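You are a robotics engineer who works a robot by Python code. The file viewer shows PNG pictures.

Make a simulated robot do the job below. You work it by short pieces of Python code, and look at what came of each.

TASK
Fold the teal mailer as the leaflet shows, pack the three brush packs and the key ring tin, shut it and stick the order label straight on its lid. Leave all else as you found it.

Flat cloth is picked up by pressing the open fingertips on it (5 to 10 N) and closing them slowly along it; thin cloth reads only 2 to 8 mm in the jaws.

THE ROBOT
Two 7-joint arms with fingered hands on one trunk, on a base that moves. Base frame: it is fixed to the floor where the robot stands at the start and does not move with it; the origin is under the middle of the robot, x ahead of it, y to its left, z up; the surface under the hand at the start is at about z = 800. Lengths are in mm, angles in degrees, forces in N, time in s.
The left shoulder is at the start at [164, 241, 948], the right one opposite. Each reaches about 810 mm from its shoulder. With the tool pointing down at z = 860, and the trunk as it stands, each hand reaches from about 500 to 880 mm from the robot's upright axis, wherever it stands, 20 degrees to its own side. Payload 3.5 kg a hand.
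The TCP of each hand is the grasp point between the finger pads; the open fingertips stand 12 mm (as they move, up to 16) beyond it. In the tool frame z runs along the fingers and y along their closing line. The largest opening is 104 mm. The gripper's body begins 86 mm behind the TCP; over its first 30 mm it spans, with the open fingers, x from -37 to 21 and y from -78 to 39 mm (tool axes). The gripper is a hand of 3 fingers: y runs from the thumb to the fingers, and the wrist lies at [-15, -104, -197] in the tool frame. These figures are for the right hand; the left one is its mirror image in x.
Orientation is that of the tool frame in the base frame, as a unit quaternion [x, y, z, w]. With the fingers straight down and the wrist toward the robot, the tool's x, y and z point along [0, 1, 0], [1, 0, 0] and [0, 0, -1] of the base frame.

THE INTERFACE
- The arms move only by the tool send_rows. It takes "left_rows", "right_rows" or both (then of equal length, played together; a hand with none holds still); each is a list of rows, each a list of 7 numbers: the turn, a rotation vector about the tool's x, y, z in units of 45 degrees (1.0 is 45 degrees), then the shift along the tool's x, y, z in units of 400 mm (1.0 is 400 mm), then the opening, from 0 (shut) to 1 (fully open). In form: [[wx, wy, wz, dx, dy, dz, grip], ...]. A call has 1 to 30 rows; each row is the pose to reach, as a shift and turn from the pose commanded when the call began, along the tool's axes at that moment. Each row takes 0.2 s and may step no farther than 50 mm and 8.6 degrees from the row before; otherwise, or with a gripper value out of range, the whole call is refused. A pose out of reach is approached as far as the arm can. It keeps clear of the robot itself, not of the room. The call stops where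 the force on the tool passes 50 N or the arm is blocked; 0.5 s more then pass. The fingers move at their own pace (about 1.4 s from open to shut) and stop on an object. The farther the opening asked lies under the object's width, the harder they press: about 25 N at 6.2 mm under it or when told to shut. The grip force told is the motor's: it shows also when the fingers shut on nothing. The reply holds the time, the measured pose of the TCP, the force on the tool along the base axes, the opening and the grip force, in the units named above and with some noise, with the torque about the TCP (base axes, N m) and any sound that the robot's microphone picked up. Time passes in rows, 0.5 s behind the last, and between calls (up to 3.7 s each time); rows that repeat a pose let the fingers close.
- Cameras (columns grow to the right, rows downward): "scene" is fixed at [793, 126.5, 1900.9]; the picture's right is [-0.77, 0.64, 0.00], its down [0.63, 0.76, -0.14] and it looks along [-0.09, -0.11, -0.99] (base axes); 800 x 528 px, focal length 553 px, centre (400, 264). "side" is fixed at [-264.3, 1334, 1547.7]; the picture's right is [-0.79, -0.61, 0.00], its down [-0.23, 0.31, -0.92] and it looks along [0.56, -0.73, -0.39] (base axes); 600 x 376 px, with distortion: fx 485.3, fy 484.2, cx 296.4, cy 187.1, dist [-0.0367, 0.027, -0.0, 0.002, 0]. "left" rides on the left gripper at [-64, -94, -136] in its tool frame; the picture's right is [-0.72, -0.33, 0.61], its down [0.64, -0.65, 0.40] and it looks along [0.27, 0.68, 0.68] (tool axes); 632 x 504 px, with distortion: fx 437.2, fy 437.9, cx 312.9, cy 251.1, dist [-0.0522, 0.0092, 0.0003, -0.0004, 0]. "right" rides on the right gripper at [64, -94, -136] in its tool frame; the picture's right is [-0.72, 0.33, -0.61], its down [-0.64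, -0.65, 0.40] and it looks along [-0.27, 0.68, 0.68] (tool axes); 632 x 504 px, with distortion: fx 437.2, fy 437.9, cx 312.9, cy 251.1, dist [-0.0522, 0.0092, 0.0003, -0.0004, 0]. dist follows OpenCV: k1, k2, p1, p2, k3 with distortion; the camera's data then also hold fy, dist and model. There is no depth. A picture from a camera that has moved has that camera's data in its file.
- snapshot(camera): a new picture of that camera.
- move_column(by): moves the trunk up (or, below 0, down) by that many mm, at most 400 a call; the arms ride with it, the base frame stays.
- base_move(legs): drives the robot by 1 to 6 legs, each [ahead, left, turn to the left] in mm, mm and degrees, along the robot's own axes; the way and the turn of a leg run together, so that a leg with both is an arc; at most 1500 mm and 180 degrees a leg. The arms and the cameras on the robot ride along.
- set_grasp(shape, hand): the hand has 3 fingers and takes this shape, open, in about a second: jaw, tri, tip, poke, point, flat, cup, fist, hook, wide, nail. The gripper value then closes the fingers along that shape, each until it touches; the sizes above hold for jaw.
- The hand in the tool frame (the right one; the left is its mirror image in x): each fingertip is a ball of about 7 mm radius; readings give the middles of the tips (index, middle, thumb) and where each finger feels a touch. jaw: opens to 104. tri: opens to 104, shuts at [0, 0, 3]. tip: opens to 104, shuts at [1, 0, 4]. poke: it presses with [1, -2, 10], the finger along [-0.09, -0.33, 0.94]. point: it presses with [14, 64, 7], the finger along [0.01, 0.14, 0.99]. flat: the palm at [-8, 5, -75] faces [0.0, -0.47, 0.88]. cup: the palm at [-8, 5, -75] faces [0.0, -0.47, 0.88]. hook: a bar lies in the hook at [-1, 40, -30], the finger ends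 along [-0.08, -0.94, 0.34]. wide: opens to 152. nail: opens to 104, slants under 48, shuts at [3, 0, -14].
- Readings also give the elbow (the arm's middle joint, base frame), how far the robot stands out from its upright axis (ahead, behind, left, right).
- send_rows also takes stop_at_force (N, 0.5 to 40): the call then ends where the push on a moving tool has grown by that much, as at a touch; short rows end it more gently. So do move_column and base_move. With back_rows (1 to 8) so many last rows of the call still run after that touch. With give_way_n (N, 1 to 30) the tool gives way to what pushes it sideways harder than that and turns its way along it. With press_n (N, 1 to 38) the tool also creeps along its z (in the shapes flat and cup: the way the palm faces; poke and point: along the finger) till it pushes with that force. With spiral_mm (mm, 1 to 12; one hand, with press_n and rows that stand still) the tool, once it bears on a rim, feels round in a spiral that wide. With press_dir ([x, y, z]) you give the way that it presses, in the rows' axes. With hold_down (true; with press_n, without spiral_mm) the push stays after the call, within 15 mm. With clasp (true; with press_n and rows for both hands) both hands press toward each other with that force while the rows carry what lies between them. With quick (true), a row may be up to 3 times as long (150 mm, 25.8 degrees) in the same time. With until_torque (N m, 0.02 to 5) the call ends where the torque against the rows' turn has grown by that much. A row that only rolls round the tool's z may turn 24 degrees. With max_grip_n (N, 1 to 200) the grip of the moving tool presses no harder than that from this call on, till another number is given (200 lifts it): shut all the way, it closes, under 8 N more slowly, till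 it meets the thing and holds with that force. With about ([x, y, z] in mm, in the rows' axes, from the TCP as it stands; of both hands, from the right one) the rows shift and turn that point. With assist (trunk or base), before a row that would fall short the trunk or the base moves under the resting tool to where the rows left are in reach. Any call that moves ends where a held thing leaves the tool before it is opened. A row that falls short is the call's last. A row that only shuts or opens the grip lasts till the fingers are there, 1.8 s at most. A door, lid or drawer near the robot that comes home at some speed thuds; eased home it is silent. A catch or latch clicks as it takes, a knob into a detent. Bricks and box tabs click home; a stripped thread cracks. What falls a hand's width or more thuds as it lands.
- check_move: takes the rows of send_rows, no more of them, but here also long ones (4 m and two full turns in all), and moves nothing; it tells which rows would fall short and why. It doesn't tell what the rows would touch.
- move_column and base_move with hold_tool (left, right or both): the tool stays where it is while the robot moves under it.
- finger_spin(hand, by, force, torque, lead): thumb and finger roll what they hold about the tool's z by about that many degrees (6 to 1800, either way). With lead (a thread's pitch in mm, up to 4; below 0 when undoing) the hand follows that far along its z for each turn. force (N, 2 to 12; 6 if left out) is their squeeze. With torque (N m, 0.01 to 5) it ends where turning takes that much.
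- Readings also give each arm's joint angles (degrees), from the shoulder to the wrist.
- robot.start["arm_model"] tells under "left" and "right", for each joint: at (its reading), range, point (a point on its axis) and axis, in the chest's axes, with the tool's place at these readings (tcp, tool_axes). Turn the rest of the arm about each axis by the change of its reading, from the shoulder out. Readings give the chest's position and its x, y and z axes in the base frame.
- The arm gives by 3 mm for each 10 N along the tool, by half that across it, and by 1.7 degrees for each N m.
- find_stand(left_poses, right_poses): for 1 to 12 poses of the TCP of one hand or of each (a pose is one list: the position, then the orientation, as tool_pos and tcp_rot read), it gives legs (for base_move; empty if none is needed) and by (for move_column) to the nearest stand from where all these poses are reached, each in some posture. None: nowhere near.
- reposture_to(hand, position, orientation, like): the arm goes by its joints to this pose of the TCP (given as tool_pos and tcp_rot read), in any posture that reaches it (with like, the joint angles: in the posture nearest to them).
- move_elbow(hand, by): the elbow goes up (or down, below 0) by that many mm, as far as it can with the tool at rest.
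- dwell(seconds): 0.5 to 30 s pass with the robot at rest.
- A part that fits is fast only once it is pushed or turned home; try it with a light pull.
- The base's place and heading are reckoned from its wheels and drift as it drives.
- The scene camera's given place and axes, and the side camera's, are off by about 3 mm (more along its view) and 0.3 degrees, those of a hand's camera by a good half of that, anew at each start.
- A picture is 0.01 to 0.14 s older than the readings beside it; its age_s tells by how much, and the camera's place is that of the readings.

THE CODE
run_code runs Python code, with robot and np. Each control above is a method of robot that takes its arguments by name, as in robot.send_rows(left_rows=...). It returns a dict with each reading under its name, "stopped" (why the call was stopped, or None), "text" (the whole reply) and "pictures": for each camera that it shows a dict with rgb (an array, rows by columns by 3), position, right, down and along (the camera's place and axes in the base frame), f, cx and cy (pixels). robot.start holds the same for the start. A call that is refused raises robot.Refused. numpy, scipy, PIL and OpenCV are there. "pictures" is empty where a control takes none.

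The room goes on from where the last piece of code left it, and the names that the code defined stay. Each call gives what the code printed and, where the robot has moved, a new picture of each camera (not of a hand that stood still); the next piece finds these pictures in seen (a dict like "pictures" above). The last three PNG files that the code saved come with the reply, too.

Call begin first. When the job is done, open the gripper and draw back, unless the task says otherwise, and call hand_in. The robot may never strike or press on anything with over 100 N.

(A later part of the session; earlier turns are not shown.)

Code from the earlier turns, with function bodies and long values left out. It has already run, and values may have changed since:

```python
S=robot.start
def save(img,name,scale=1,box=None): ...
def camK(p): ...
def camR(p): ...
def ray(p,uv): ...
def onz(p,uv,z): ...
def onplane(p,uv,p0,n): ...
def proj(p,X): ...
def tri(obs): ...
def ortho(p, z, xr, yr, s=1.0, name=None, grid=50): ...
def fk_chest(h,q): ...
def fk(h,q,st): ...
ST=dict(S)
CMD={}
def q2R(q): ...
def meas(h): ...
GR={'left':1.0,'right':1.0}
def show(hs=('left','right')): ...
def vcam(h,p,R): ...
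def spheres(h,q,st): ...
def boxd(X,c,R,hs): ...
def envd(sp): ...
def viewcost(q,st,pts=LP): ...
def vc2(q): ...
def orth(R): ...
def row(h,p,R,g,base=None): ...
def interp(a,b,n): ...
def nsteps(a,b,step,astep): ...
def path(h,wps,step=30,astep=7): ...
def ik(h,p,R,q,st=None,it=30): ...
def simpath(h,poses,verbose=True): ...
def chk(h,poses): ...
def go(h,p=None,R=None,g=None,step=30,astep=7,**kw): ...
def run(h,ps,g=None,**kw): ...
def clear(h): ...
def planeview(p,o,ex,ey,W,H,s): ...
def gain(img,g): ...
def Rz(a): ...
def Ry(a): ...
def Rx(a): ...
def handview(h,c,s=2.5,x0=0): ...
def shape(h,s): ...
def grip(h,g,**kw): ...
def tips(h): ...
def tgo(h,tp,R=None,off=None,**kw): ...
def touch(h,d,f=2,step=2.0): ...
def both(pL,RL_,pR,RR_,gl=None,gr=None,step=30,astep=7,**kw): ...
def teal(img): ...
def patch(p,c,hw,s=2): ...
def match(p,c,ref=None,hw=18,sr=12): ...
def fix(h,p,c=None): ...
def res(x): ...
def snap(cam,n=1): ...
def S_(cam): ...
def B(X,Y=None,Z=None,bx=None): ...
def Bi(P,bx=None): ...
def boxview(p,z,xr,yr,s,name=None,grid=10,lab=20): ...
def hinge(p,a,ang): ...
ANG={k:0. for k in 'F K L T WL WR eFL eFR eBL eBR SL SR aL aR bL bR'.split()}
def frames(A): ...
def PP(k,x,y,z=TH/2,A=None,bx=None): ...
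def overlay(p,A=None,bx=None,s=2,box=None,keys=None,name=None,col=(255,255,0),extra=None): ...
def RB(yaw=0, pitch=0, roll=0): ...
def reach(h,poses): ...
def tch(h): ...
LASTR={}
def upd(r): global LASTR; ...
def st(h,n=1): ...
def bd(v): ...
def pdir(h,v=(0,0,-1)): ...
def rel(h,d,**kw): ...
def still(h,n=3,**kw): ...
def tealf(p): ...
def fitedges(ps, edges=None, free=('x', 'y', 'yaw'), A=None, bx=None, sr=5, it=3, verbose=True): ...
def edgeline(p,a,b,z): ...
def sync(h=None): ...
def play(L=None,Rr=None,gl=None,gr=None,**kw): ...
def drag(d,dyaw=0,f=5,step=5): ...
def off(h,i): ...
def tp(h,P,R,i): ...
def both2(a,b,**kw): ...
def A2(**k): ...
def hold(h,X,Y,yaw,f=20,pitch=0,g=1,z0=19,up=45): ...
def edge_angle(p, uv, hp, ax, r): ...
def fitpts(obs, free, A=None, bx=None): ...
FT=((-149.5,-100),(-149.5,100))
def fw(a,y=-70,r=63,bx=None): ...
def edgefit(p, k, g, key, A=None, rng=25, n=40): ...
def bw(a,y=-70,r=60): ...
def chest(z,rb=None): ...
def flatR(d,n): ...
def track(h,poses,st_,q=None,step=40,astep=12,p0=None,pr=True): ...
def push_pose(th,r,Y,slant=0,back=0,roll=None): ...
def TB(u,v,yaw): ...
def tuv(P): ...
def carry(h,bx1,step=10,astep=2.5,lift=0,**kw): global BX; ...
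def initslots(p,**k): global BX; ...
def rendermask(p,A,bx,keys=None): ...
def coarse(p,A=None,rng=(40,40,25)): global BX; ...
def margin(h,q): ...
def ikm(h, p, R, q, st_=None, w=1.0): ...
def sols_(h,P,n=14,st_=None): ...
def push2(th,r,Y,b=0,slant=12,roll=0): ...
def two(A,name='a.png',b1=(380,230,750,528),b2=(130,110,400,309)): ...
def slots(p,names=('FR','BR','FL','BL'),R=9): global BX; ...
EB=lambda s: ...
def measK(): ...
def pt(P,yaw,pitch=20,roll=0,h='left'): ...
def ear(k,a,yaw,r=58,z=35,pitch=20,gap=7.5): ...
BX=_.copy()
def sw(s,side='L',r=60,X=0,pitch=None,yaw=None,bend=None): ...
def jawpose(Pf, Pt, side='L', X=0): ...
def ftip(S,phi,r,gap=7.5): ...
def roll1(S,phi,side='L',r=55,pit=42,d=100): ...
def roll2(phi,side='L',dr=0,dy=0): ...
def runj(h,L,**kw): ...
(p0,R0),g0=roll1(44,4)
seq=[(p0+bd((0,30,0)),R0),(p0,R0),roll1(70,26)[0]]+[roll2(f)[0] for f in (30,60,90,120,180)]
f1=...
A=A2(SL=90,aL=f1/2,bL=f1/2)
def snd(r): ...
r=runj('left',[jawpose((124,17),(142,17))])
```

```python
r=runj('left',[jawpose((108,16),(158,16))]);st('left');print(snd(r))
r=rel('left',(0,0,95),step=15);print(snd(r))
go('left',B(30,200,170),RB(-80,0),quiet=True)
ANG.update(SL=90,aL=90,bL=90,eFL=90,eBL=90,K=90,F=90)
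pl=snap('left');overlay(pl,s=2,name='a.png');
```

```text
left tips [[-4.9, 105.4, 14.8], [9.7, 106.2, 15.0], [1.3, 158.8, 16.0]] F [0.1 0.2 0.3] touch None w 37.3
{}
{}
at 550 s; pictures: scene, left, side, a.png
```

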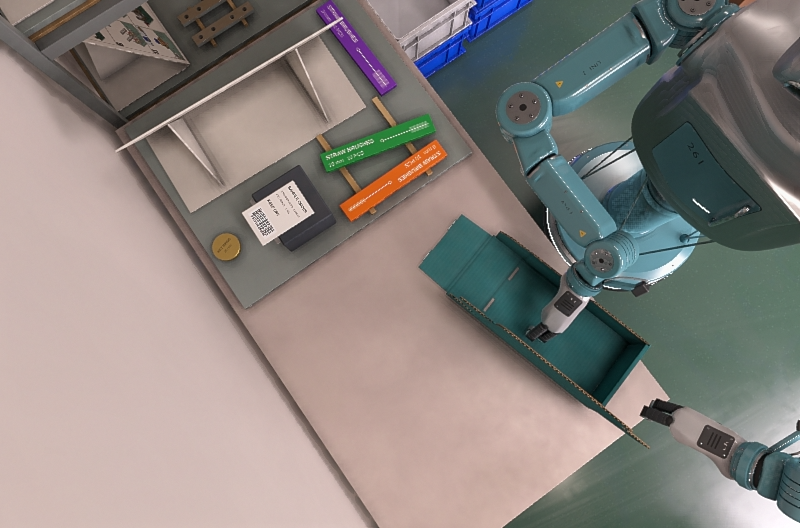

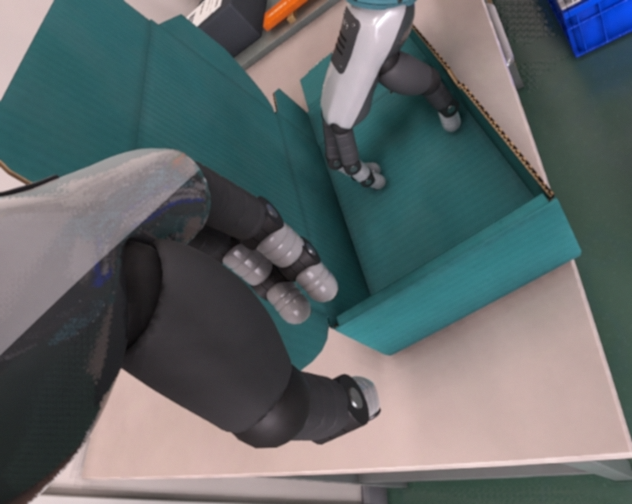

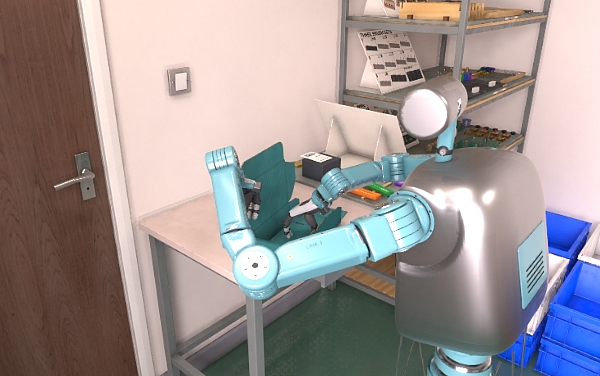

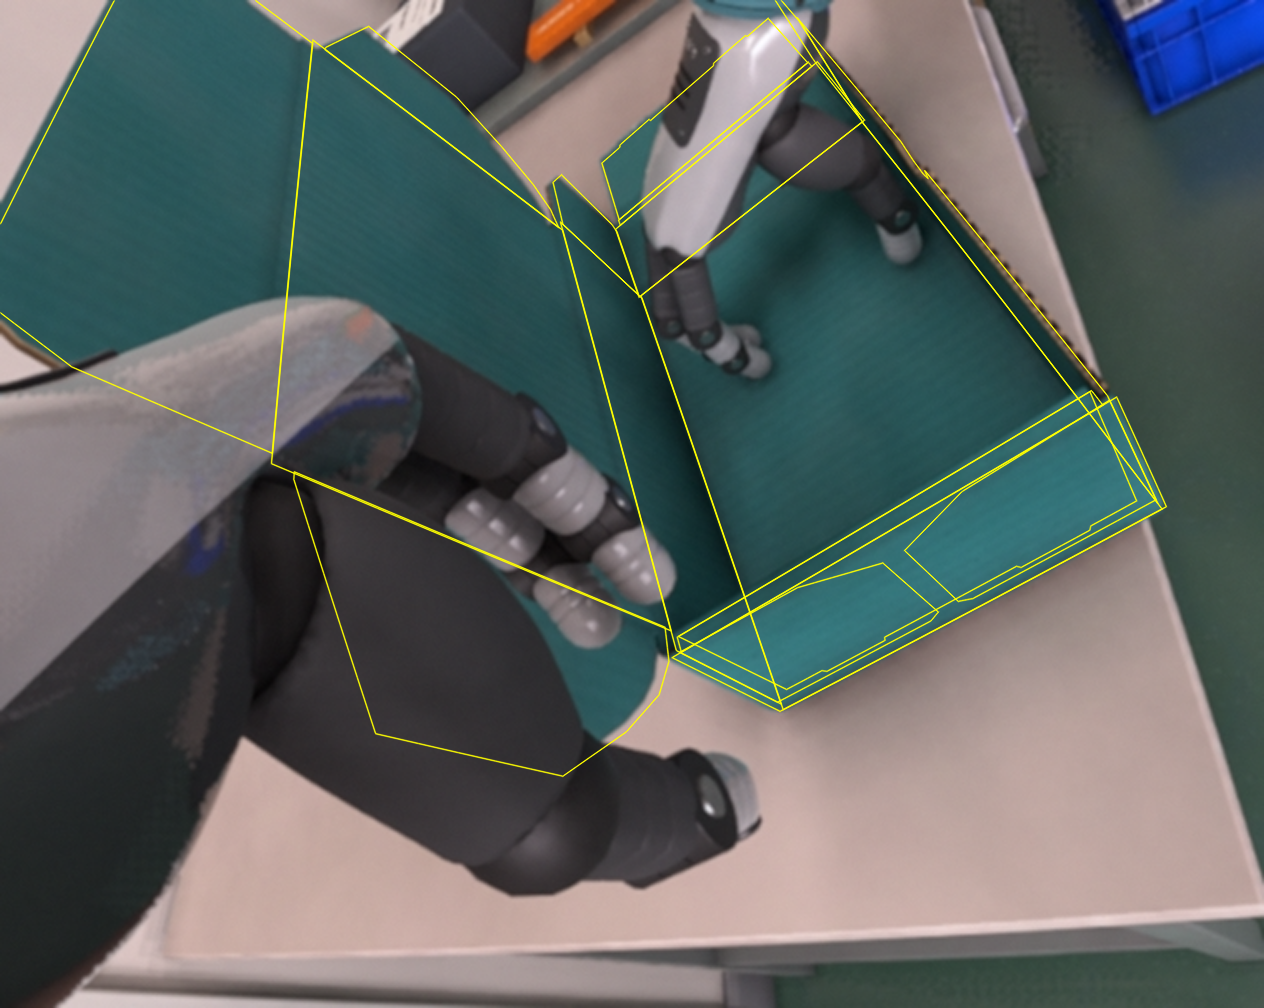

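```python
ANG.update(K=88,L=-5)
rel('right',(4,0,25),step=8);rel('right',(0,0,75))
both(B(0,134,110),RB(-90,0),B(-77,-95,110),RB(0,0),gl=0.35,gr=0.35)
both(B(0,134,55),None,B(-77,-95,55),None,step=12)
play([CMD['left']]*2,[CMD['right']]*2,0,0,max_grip_n=12,quiet=True);st('left');st('right')
def carry2(bx1,step=8,astep=2):
    global BX
    bx0=BX.copy();n=int(max(np.linalg.norm(bx1[:2]-bx0[:2])/step,abs(bx1[2]-bx0[2])/astep))+1;P={}
    for h in CMD:
        p,R=CMD[h];pl=Bi(p);P[h]=[(B(pl,bx=bx0+(bx1-bx0)*t),Rz((bx1[2]-bx0[2])*t)@R) for t in np.arange(1,n+1)/n]
    for h in P: track(h,[P[h][-1]],ST)
    r=play(P['left'],P['right'],quiet=True);BX=np.array(bx1,float);return r
tgt=TB(115,-335,-24);print(tgt)
r=carry2(tgt);print(r['stopped']);st('left');st('right');show()
play([CMD['left']],[CMD['right']],0.35,0.35,max_grip_n=200,quiet=True)
both(CMD['left'][0]+[0,0,60],None,CMD['right'][0]+[0,0,60],None,step=12)
p=snap('scene',2);overlay(p,box=(380,150,720,450),s=2.5,name='a.png');
```

```text
left tips [[-6.0, 123.9, 51.4], [10.3, 122.9, 51.6], [-0.3, 143.0, 51.9]] F [-0.2 -0.1  0. ] touch [[-5.3, 6.2, 3.7], [11.1, 6.6, 4.0], [0.2, -4.1, 2.8]] w 4.6
right tips [[-74.0, -88.9, 49.5], [-73.5, -105.4, 51.1], [-86.7, -95.2, 50.3]] F [ 0.  -0.   0.2] touch [[6.1, -2.2, 3.9], [-10.4, -2.6, 3.6], [0.1, -4.9, 3.2]] w 0.3
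[546.2 197.1 -28.1]
left err 0 max 0 [91, 15, -62, 49, 101, -95, -81] elb [423, 525, 1019]
right err 0 max 0 [100, 21, -91, 130, 57, -115, 127] elb [380, -91, 1051]
None
left tips [[-7.1, 127.3, 50.7], [9.3, 125.9, 50.6], [-1.5, 145.6, 52.6]] F [-3.4  4.7  3.7] touch [[-6.3, 5.9, 4.1], [9.8, 5.1, 3.7], [-0.8, -4.6, 2.8]] w 4.3
right tips [[-74.9, -85.8, 49.6], [-73.9, -103.7, 49.7], [-87.3, -90.9, 50.1]] F [ 1.8  2.8 -0.5] touch [[7.4, -2.7, 4.1], [-10.7, -2.3, 3.5], [0.5, -4.1, 3.1]] w 0.3
left p [609.2, 317.4, 855.4] F [-0.8, 5.8, 3.7] w 4.3 gF 11.7 q [88, 12, -49, 47, 89, -101, -82] elb [417, 511, 1007]
right p [434.2, 151.7, 853.9] F [2.9, 1.6, -0.5] w 0.3 gF 11.8 q [106, 20, -96, 129, 60, -110, 130] elb [381, -90, 1082]
at 567 s; pictures: scene, right, left, side, a.png
```

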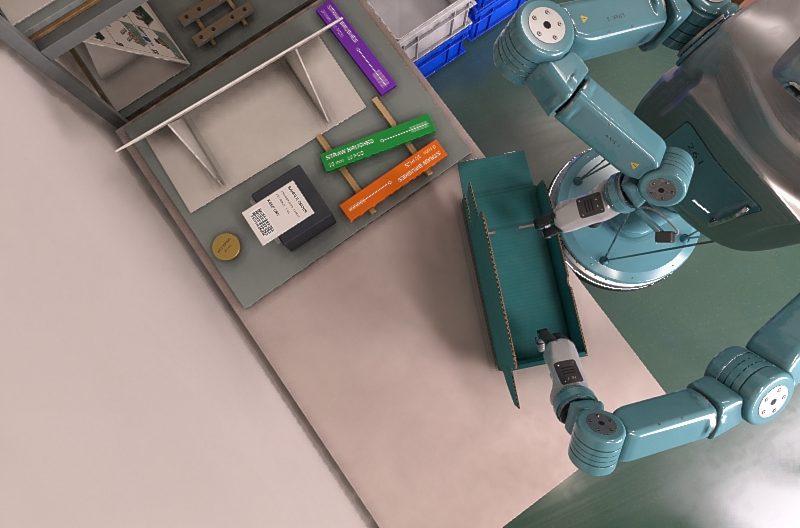

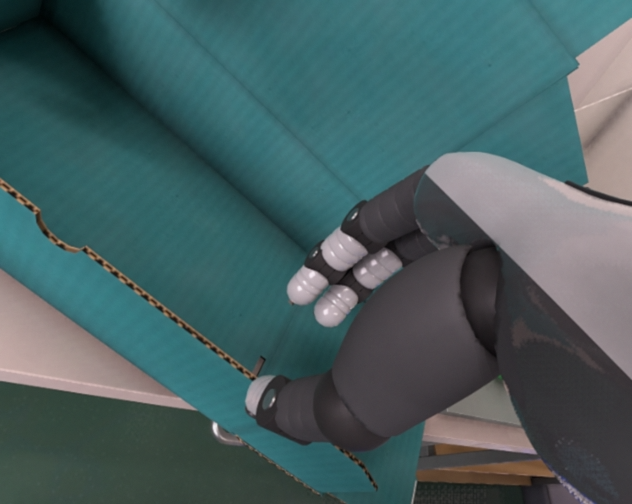

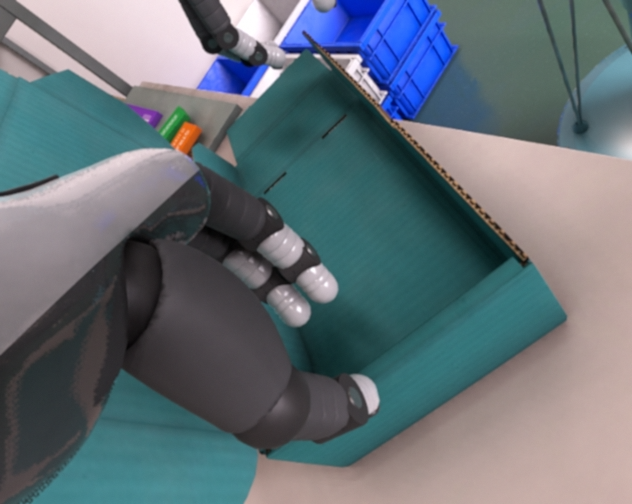

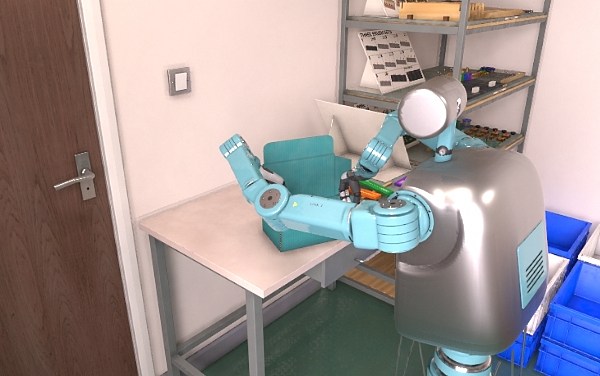

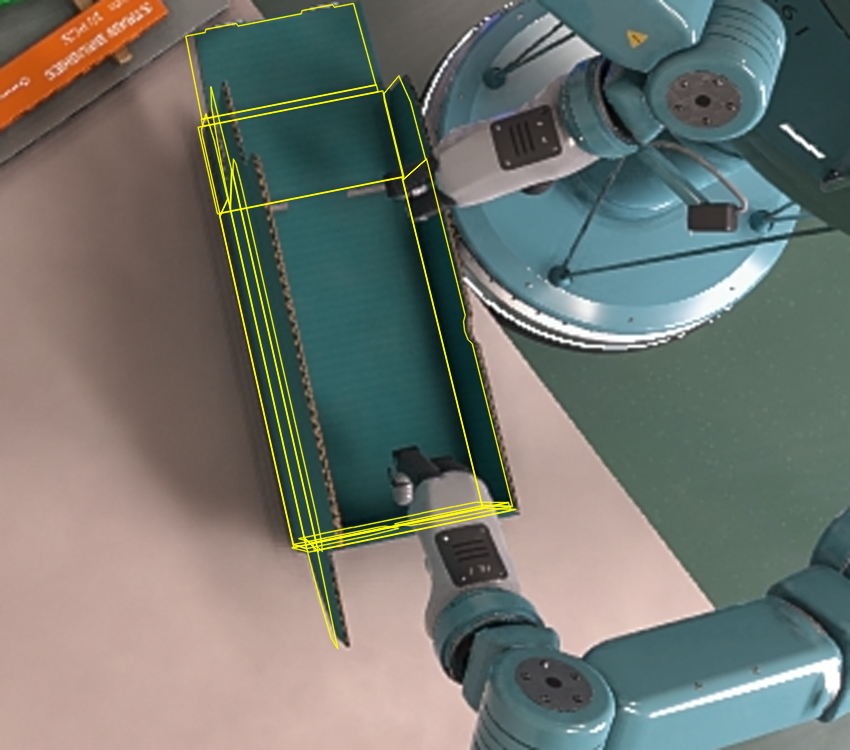

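```python
pl=S_('left');pr=S_('right')
A,BX=fitpts([(p,'bR',(-71.5,-288.5),(524,151)),(p,'bR',(71.5,-288.5),(459,165)),(pl,'base',(-78,138),(566,319)),(pl,'base',(78,138),(347,466)),(pl,'base',(-40.5,-131),(334,126)),(pl,'base',(40.5,-131),(275,183)),(pl,'F',FT,(440,175)),(pr,'F',FT,(160,307)),(p,'T',((365,-50),(365,50)),(498,280)),(pr,'L',(297,-126),(579,64))],['x','y','yaw','F','L'])
ANG.update(A)
go('right',B(-60,-200,190),RB(40,0),quiet=True)
r=upd(robot.move_column(by=90,hold_tool='both'));print(r['stopped'],ST['chest position']);sync()
go('left',B(-17,60,115),RB(-40,0),quiet=True)
hold('left',-17,25,0,20,pitch=-1,g=0.68,up=100)
shape('right','point');print(ST['right_fingertips']);show()
seq=[pt((-60,-240,130),80,h='right'),pt((-100,-200,110),80,h='right'),ear('eFR',-10,80)]+[ear('eFR',a,80) for a in (30,60,90,130)]
seq2=[pt((40,-235,70),90,h='right'),pt((100,-235,50),92,h='right'),ear('eBR',-10,92,z=40)]+[ear('eBR',a,92,z=40) for a in (30,60,90,130)]
track('right',seq+seq2,ST);print(chk('right',seq+seq2))
```

```text
{'F': np.float64(90.0), 'L': np.float64(-3.0)} [543.6 198.4 -28.7] res [-0.1 -0.3 -2.3 -2.   1.3 -0.  -0.6  0.8  1.   2.4  0.7  1.6  1.2 -1.2 -1.8 -3.   4.8]
  off right 31.4 9.8
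None [62.7, 251.9, 1150.2]
left tips [[30.0, 17.9, 10.0], [26.9, 35.4, 10.8], [-57.4, 24.6, 10.6]] F [-2.   1.5 15.5] touch [None, [9.4, 41.2, 12.1], [-4.1, -49.5, 11.2]] w 72.3
[[13.3, 67.6, -2.1], [-9.8, -6.9, -54.2], [19.2, 33.8, -27.6]]
left p [542.6, 226.9, 814.4] F [-2.4, 3.4, 20.7] w 69.9 gF 0.2 q [61, 18, -66, 96, 29, -74, 42] elb [338, 540, 970]
right p [403.6, 76.0, 972.8] F [-0.3, 0.1, -0.5] w 0.0 gF 0.0 q [115, 50, -100, 142, 60, -82, 90] elb [263, -219, 1200]
right err 0 max 17 [106, 101, -116, 133, 116, -27, -50] elb [11, -288, 1132]
right err 0 max 0 [101, 96, -121, 141, 83, -16, -19] elb [40, -292, 1133]
right err 0 max 0 [67, 84, -101, 132, 38, -4, 18] elb [89, -290, 1112]
right err 0 max 0 [107, 78, -140, 124, 46, 3, 17] elb [126, -287, 1136]
right err 0 max 0 [106, 73, -137, 120, 48, 4, 19] elb [155, -279, 1138]
right err 0 max 0 [98, 69, -127, 117, 49, 1, 20] elb [177, -271, 1126]
right err 0 max 0 [83, 65, -108, 117, 42, -8, 26] elb [190, -261, 1094]
right err 0 max 0 [78, 77, -93, 96, 148, -40, -88] elb [131, -284, 1111]
right err 0 max 0 [77, 65, -91, 73, 152, -52, -95] elb [186, -261, 1088]
right err 0 max 0 [78, 61, -92, 74, 151, -46, -92] elb [206, -250, 1081]
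right err 0 max 0 [77, 67, -93, 87, 149, -39, -89] elb [180, -264, 1089]
right err 0 max 0 [78, 67, -95, 95, 146, -33, -85] elb [177, -266, 1092]
right err 0 max 0 [80, 65, -98, 98, 143, -28, -81] elb [189, -260, 1091]
right err 0 max 0 [82, 58, -100, 94, 141, -26, -76] elb [220, -243, 1088]
right hand would fall short: row 1, 2, 3, 4 (row 1: joint 4 at its end (1 is at the shoulder); short by 137.0 mm and 51.0 degrees; another posture of the arm reaches the last pose; with assist the robot looks for a place from which the rows are in reach)
right fingertips at the last pose, as now bent (base frame): [[519.0, 94.0, 845.0], [501.0, 6.0, 871.0], [497.0, 62.0, 858.0]]
at 579 s; pictures: scene, right, left, side
```

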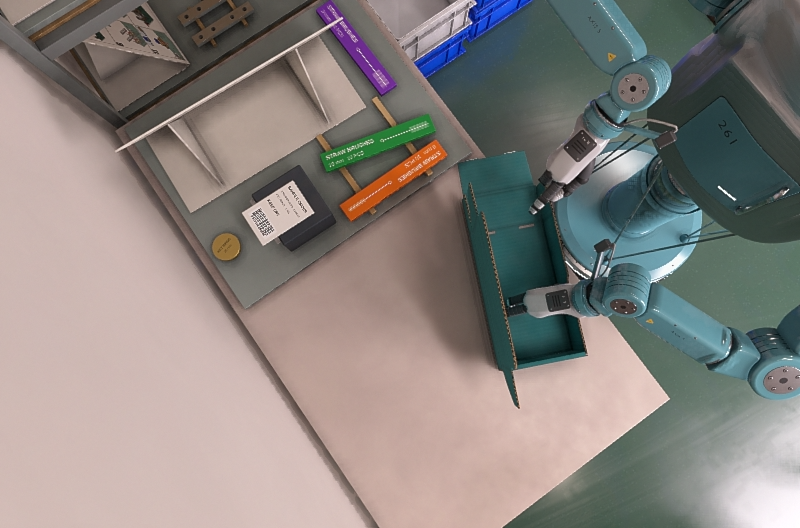

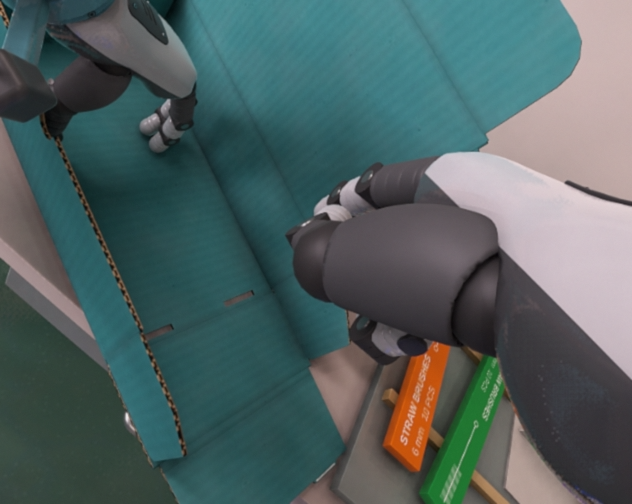

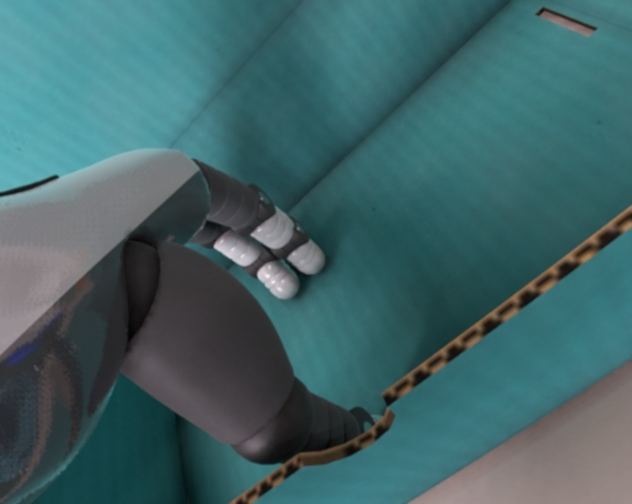

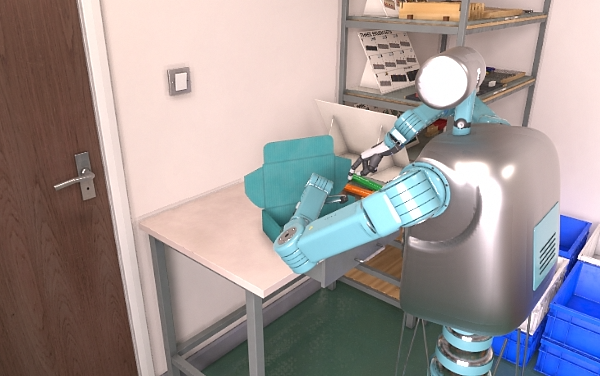

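```python
ptR=lambda P,yaw,pitch=20,roll=0: pt(P,yaw,pitch,roll,h='right')
seq=[ptR((0,-190,140),80,10),ptR((0,-250,90),92),ptR((-100,-235,45),92),ear('eFR',-12,92)]+[ear('eFR',a,88) for a in (30,60,90,130)]
t=chk('right',seq);print(t)
if 'every row' in t:
    run('right',path('right',seq[:3],step=20),quiet=True);show('right');run('right',path('right',seq[3:4],step=12),quiet=True);show('right');st('right')
    if np.linalg.norm(meas('right')[0]-seq[3][0])<4:
        for a0,a1 in((-10,45),(45,90),(90,132)):
            run('right',[ear('eFR',a,88) for a in np.linspace(a0,a1,8)[1:]]+[ear('eFR',a1,88)]*3,quiet=True);st('right')
        run('right',[ear('eFR',a,88) for a in np.linspace(130,70,9)[1:]],quiet=True);run('right',path('right',[ptR((20,-230,75),90)]),quiet=True)
```

```text
every row is in reach
right fingertips at the last pose, as now bent (base frame): [[471.0, 121.0, 838.0], [447.0, 33.0, 864.0], [447.0, 90.0, 851.0]]
right p [326.3, -20.0, 823.4] F [1.5, 0.2, 0.4] w 0.0 gF 0.0 q [82, 90, -111, 124, 145, -22, -94] elb [69, -292, 1128]
right p [352.6, 18.3, 814.5] F [0.4, -0.1, -0.4] w 0.0 gF 0.2 q [86, 81, -116, 123, 141, -14, -86] elb [118, -289, 1118]
right tips [[-96.9, -191.4, 35.9], [-69.8, -274.6, 65.9], [-99.5, -231.1, 49.5]] F [ 0.4  0.1 -0.4] touch None w 0.0
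right tips [[-41.4, -185.6, 33.6], [-21.2, -269.8, 65.0], [-47.6, -224.3, 48.6]] F [-0.9 -0.3  0.1] touch [[9.9, 69.4, 4.1], None, None] w 95.7
right tips [[-17.9, -145.1, 35.5], [1.9, -230.1, 65.5], [-24.5, -184.6, 49.1]] F [-0.4 -0.5  0. ] touch [[10.0, 69.5, 4.8], None, None] w 0.0
right tips [[-27.0, -103.6, 34.6], [-6.0, -189.4, 65.5], [-32.3, -143.9, 49.1]] F [ 0.5 -0.6 -0.4] touch [[17.8, 68.3, 4.7], None, None] w 96.3
at 595 s; pictures: scene, right, left, side
```

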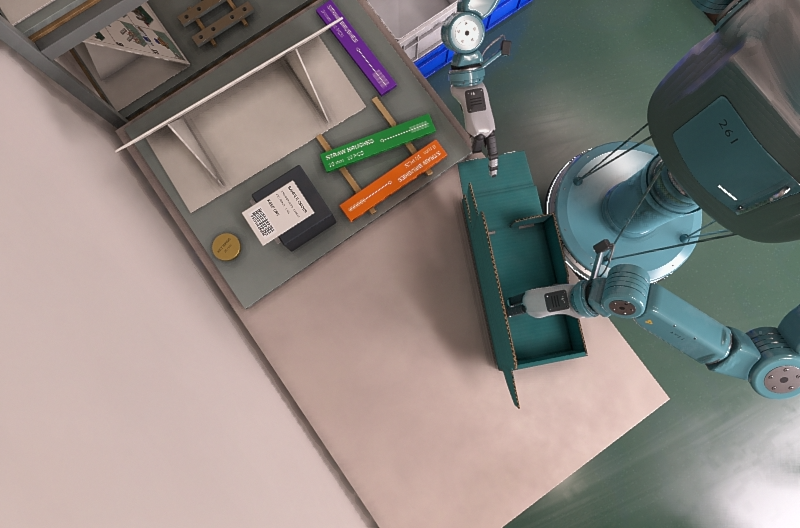

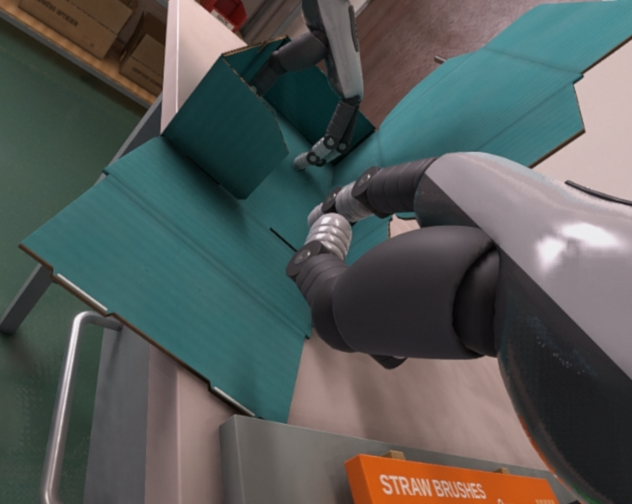

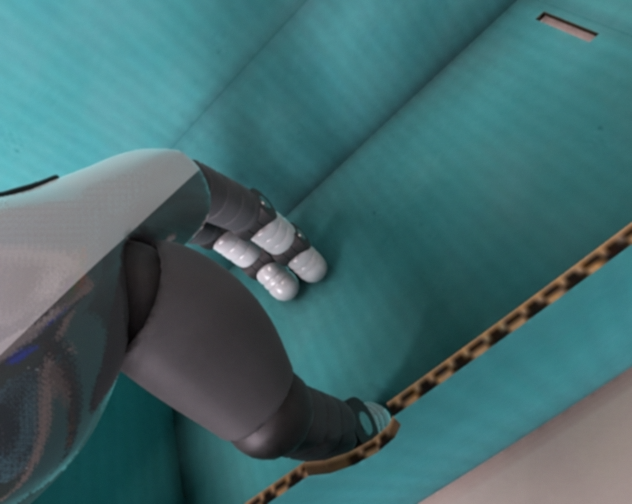

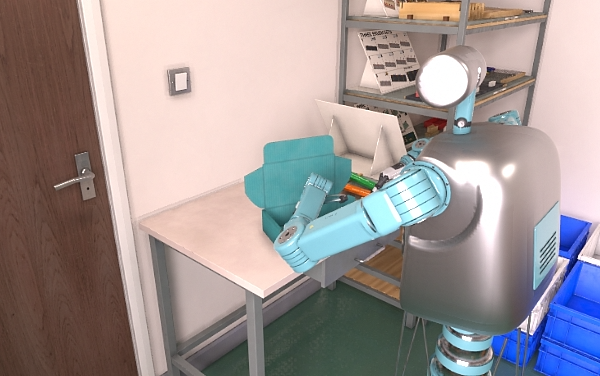

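```python
X,e=tri([(S_('right'),(358,454)),(S_('scene'),(447,152.5))]);print(X,e,Bi(X))
seq=[ptR((100,-228,55),92),ear('eBR',-12,92,z=42)]
if X[2]<845:
    run('right',path('right',seq,step=15),quiet=True,stop_at_force=4);print(LASTR['stopped']);show('right');st('right')
    if not LASTR['stopped']:
        for a0,a1 in((-10,45),(45,90),(90,132)):
            run('right',[ear('eBR',a,92,z=40) for a in np.linspace(a0,a1,8)[1:]]+[ear('eBR',a1,92,z=40)]*3,quiet=True);st('right')
        run('right',[ear('eBR',a,92,z=40) for a in np.linspace(130,70,9)[1:]],quiet=True)
        run('right',path('right',[ptR((20,-200,90),85),ptR((20,-150,170),60),ptR((65,-135,168),60)]),quiet=True);show('right')
        run('right',path('right',[ptR((110,-135,160),60)],step=10),quiet=True);st('right')
        run('right',path('right',[ptR((55,-140,168),60),ptR((60,-220,150),80,0)],step=15),quiet=True);show('right')
        p2=snap('right');overlay(p2,A2(eBR=92,eFR=92),s=1.5,name='a.png');
```

```text
[ 478.  -111.1  834.9] [array([0.8, 1.3]), array([0.3, 0.2])] [  91.3 -303.    34.4]
None
right p [524.7, -74.0, 821.3] F [0.6, 0.9, -0.2] w 96.3 gF 0.0 q [72, 60, -83, 74, 144, -49, -88] elb [206, -248, 1071]
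right tips [[97.8, -191.0, 42.1], [125.8, -272.5, 72.7], [95.8, -229.3, 56.3]] F [ 0.1  1.1 -0.2] touch None w 96.3
right tips [[41.1, -183.5, 42.6], [68.8, -265.1, 73.2], [39.0, -221.8, 56.8]] F [ 0.6 -0.3  0.3] touch [[18.8, 67.6, 5.6], None, None] w 0.3
right tips [[18.6, -142.3, 42.8], [46.5, -226.8, 72.9], [16.6, -183.5, 56.6]] F [ 0.4 -0.9 -0.3] touch [[11.0, 71.2, 3.8], None, None] w 0.3
right tips [[26.8, -102.1, 41.0], [54.7, -186.1, 71.5], [24.8, -142.9, 55.0]] F [-0.3 -0.9 -0.1] touch [[10.0, 70.5, 4.7], None, None] w 0.3
right p [491.9, 6.6, 945.5] F [0.0, -0.1, 1.6] w 95.9 gF 0.1 q [92, 75, -92, 126, 53, -31, 35] elb [153, -280, 1129]
right tips [[107.1, -134.6, 157.8], [87.3, -220.2, 188.1], [85.1, -167.6, 171.8]] F [-4.4  0.9  0. ] touch [[12.0, 67.6, 4.8], None, None] w 95.9
right p [460.8, -81.8, 948.4] F [0.2, 0.0, 0.2] w 95.9 gF 0.1 q [103, 76, -93, 108, 107, -56, -27] elb [148, -283, 1148]
at 616 s; pictures: scene, right, side, a.png
```

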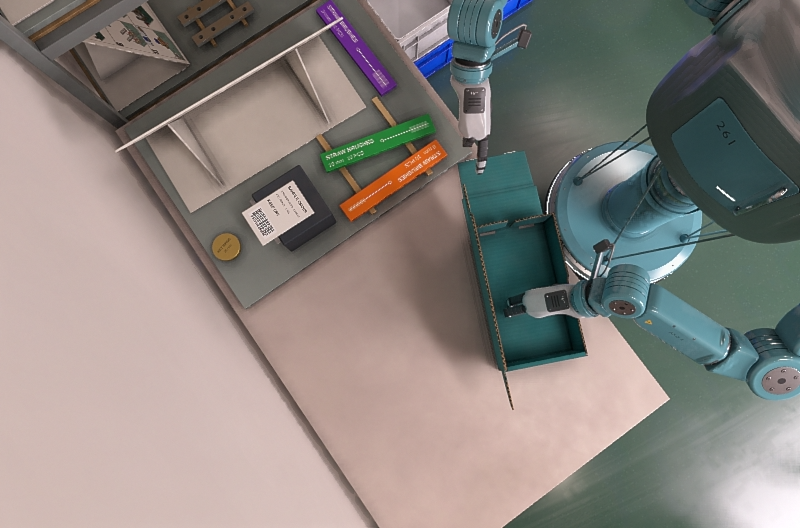

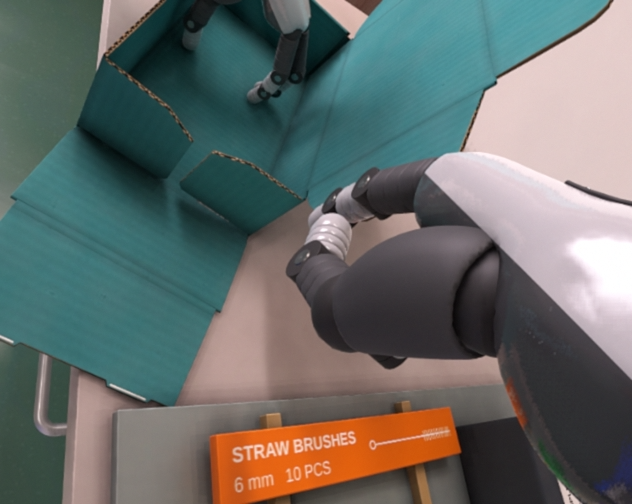

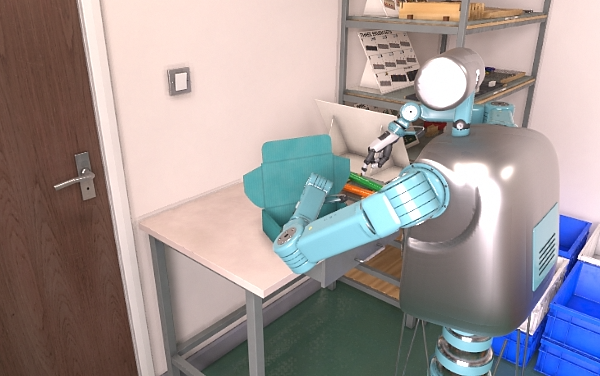

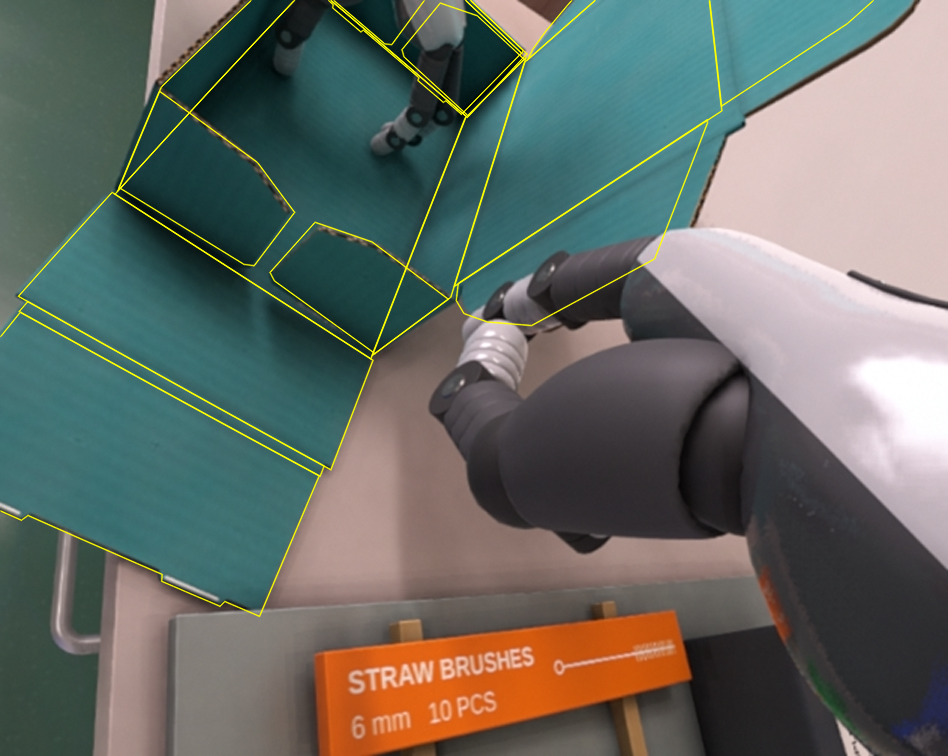

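```python
ANG.update(eBR=91,eFR=91,L=-8)
go('right',B(-20,-300,120),RB(90,20),quiet=True)
shape('right','nail');grip('right',0.4);print(ST['right_fingertips'],tuv(B(-35,-277,0)))
swR=lambda s,**k: sw(s,'R',X=np.interp(s,[0,10,40],[-35,-35,-5]),**k)
p0,R0=swR(-2)
seq=[(p0+bd((0,-32,45)),R0),(p0+bd((0,-32,0)),R0),(p0,R0)]+[swR(s) for s in (20,45,70,88)]
t=chk('right',seq);print(t)
if 'every row' in t:
    run('right',path('right',seq[:1]),quiet=True);r=run('right',path('right',seq[1:3],step=8),quiet=True,stop_at_force=4);print(r['stopped']);st('right');show('right')
    if not r['stopped']:
        for a0,a1 in((-2,15),(15,35),(35,60),(60,76),(76,88)):
            run('right',[swR(a) for a in np.linspace(a0,a1,8)[1:]]+[swR(a1)]*3,quiet=True);st('right')
            if np.linalg.norm(LASTR['right_mean force'])>4: break
        p2=snap('right');overlay(p2,A2(SR=a1,aR=15,bR=15),s=1.5,name='a.png');
```

```text
[[0.3, 27.8, -14.3], [-8.8, -4.0, -46.7], [0.9, -29.4, -15.1]] [ -35.  -571.1]
every row is in reach
right fingertips at the last pose, as now bent (base frame): [[510.0, 145.0, 942.0], [501.0, 110.0, 972.0], [482.0, 95.0, 938.0]]
None
right tips [[-33.8, -228.3, 13.2], [-24.9, -272.0, 25.4], [-34.6, -278.2, -14.7]] F [ 1.2 -0.4  0.9] touch None w 41.9
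right p [396.3, -0.5, 787.4] F [0.9, -0.9, 0.9] w 41.9 gF 0.0 q [8, 64, -26, 106, 129, -36, -87] elb [68, -256, 1006]
right tips [[-28.7, -223.8, 61.7], [-19.8, -267.1, 75.4], [-29.4, -274.7, 35.5]] F [-0.5 -0.6 -0.5] touch [None, None, [0.9, -23.0, -19.8]] w 42.5
right tips [[-8.5, -184.5, 109.7], [0.4, -223.8, 132.5], [-9.2, -239.9, 95.2]] F [-0.4 -0.8 -0.4] touch [None, None, [1.6, -22.0, -16.7]] w 41.8
right tips [[-4.6, -132.3, 139.5], [4.2, -169.2, 166.1], [-6.6, -188.4, 130.0]] F [ 0.1 -0.3 -0.4] touch [None, None, [1.6, -22.0, -15.1]] w 41.8
right tips [[-4.3, -94.6, 145.0], [4.7, -130.2, 173.1], [-6.9, -151.9, 138.6]] F [-0.4 -0.8 -0.2] touch [None, None, [0.6, -23.1, -10.5]] w 42.5
right tips [[-5.1, -64.5, 143.2], [3.8, -99.1, 172.7], [-7.8, -121.3, 138.6]] F [ 0.5 -1.2  0.5] touch [None, None, [-0.5, -23.0, -7.1]] w 42.5
at 638 s; pictures: scene, right, left, side, a.png
```

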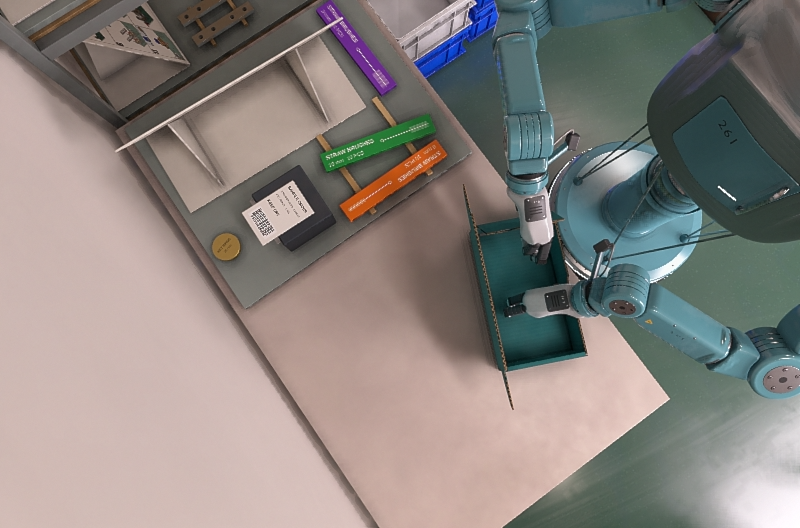

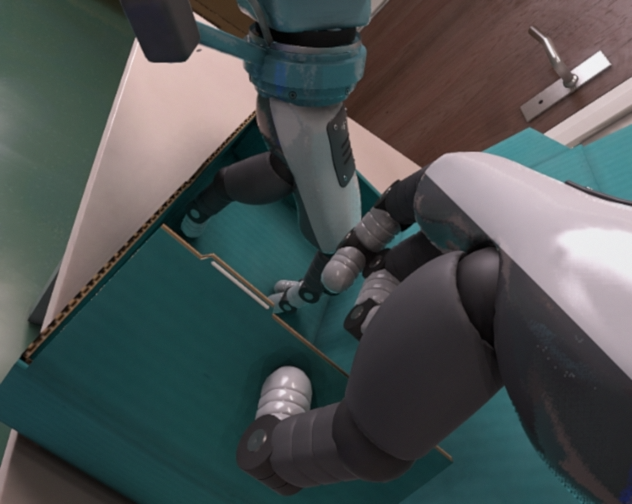

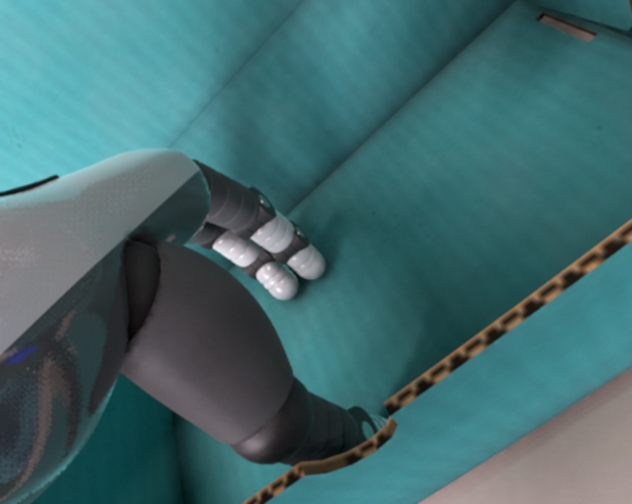

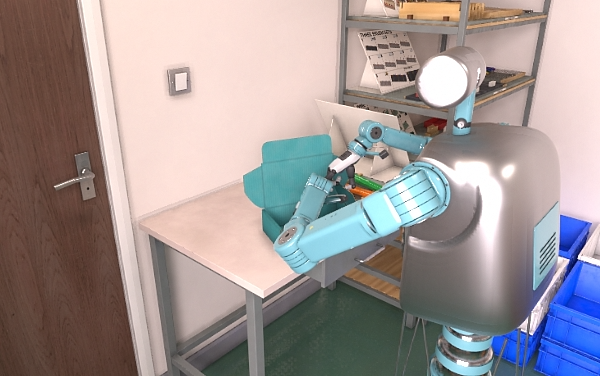

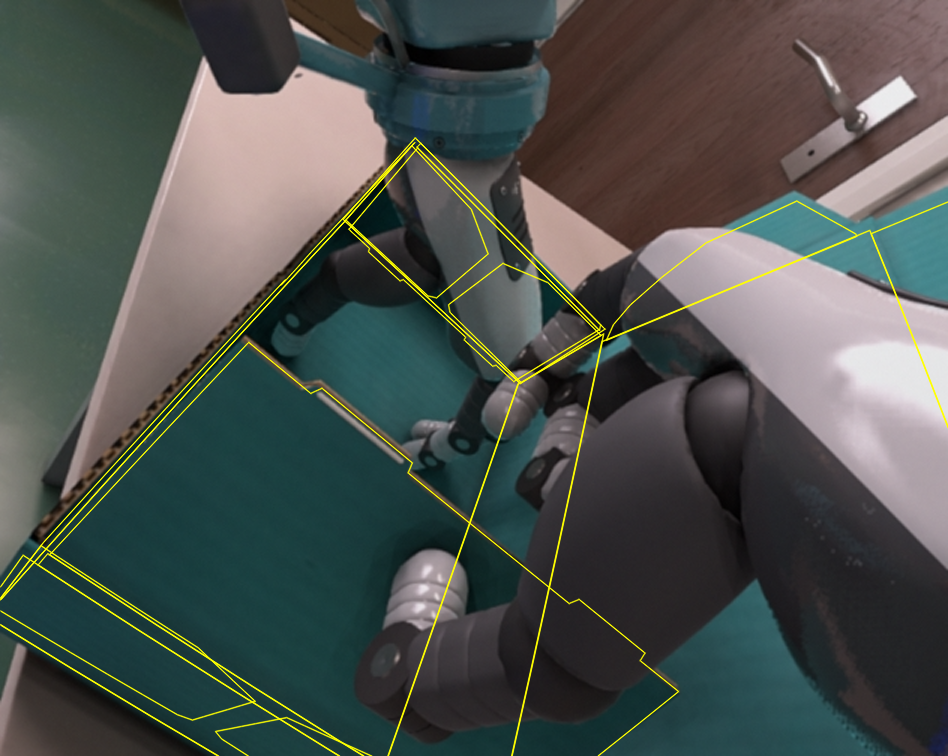

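```python
run('right',[sw(s,'R',X=-5,bend=b,r=61) for s,b in zip(np.linspace(88,48,10),np.linspace(15,2,10))],quiet=True);st('right')
rel('right',(0,-10,35),step=10);rel('right',(0,-65,20));shape('right','jaw')
(p0,R0),g0=roll1(44,4,'R')
seq=[(p0+bd((0,-30,0)),R0),(p0,R0),roll1(70,26,'R')[0]]+[roll2(f,'R')[0] for f in (30,60,90,120,180)]
t=chk('right',seq);print(t)
if 'every row' in t:
    run('right',path('right',seq[:1]),g0,quiet=True);run('right',path('right',seq[1:2],step=10),quiet=True);st('right')
    for L in ([roll1(s,f,'R') for s,f in zip(np.linspace(50,88,8),np.linspace(8,30,8))],[roll2(f,'R') for f in np.linspace(35,65,6)],[roll2(f,'R') for f in np.linspace(70,95,6)],[roll2(f,'R') for f in np.linspace(100,125,6)],[roll2(f,'R') for f in np.linspace(130,155,6)]):
        runj('right',L);st('right')
        if np.linalg.norm(LASTR['right_mean force'])>6: break
    show('right')
```

```text
right tips [[-4.5, -184.0, 119.8], [4.3, -224.6, 140.2], [-6.2, -237.4, 102.5]] F [-0.5  0.7  0.8] touch None w 42.6
every row is in reach
right fingertips at the last pose, as now bent (base frame): [[503.0, 134.0, 827.0], [517.0, 124.0, 826.0], [451.0, 30.0, 831.0]]
right tips [[-6.0, -236.9, 90.7], [9.9, -236.5, 91.3], [0.7, -313.3, 22.5]] F [-1.   0.5  0.6] touch None w 89.3
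right tips [[-5.0, -117.6, 134.1], [11.9, -118.9, 132.6], [1.4, -194.9, 65.6]] F [ 0.3 -1.4  0.4] touch [None, [-7.1, 51.8, 12.1], None] w 88.8
right tips [[-4.7, -87.5, 111.5], [12.1, -87.0, 111.4], [1.7, -155.4, 50.4]] F [ 0.3 -1.6  1.4] touch [None, [-10.0, 46.0, 11.4], None] w 77.1
right tips [[-6.6, -76.2, 83.3], [11.4, -76.8, 83.4], [-1.3, -149.5, 46.2]] F [ 0.3 -0.6  1. ] touch [None, [-10.1, 40.6, 12.6], None] w 68.0
right tips [[-5.3, -83.5, 53.2], [11.2, -82.7, 53.3], [0.8, -145.0, 40.8]] F [-0.5 -1.   2. ] touch [[5.7, 26.6, 8.2], None, [0.2, -24.8, 4.4]] w 48.2
right tips [[-3.8, -105.1, 34.2], [11.9, -103.3, 34.4], [1.3, -144.2, 34.9]] F [0.3 0.3 1.1] touch [[4.4, 15.1, 4.5], None, [-0.4, -12.7, 2.1]] w 30.5
right p [484.2, 87.7, 837.8] F [-0.6, -1.5, 0.5] w 30.5 gF 3.6 q [63, 47, -64, 106, 76, -56, -16] elb [238, -206, 1025]
at 659 s; pictures: scene, right, side
```

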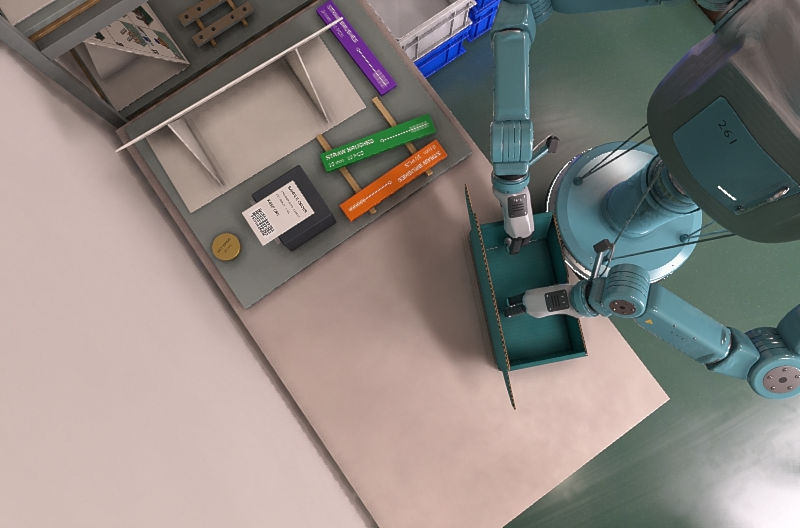

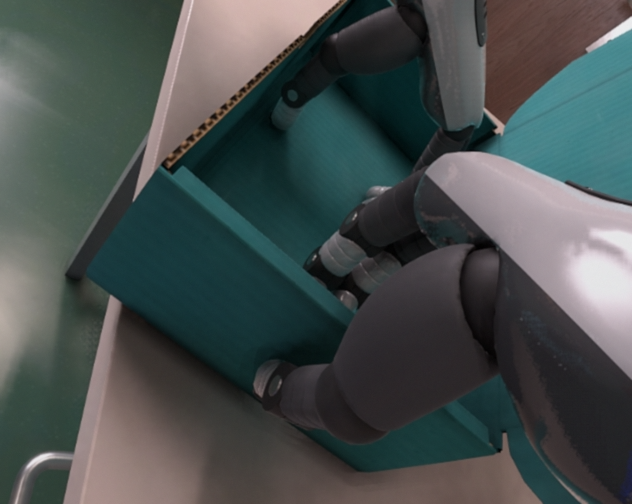

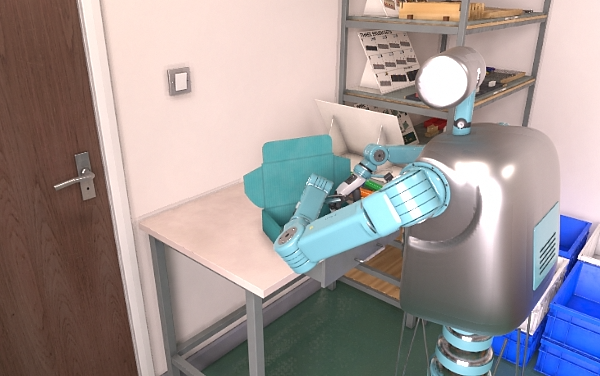

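```python
for a,b in (((102,15),(146,15)),((112,15),(146,15)),((118,16),(144,16)),((124,17),(142,17))):
    r=runj('right',[jawpose(a,b,'R')]);st('right');print(ST['right_grasp_force'],snd(r))
```

```text
right tips [[-5.0, -100.9, 13.6], [13.0, -100.6, 14.9], [0.6, -144.5, 14.4]] F [-0.2  0.8  1.2] touch [[5.7, 17.0, 5.3], [-11.5, 17.2, 5.8], [0.4, -13.8, 3.3]] w 30.6
0.6 {}
right tips [[-3.8, -117.2, 14.0], [13.0, -114.0, 14.5], [0.7, -143.6, 16.1]] F [-0.9 -1.9 -0.2] touch [[5.6, 9.2, 3.5], None, [0.9, -6.7, 1.5]] w 21.3
4.6 {}
  off right 4.2 0.6
right tips [[-2.9, -123.7, 14.9], [12.6, -120.8, 15.1], [0.5, -144.0, 16.1]] F [-0.  -4.7  0. ] touch [[5.2, 5.3, 2.4], None, [1.1, -3.7, 0.5]] w 14.9
6.0 {}
  off right 4.1 0.5
right tips [[-2.8, -125.0, 14.3], [13.1, -123.8, 16.2], [0.9, -144.5, 16.0]] F [ 0.3 -2.4  0. ] touch [[5.2, 5.1, 2.7], [-10.6, 5.5, 1.9], [-0.7, -4.5, 1.8]] w 9.9
16.6 {'heard': 'click, click, click, click'}
at 665 s; pictures: scene, right, side
```

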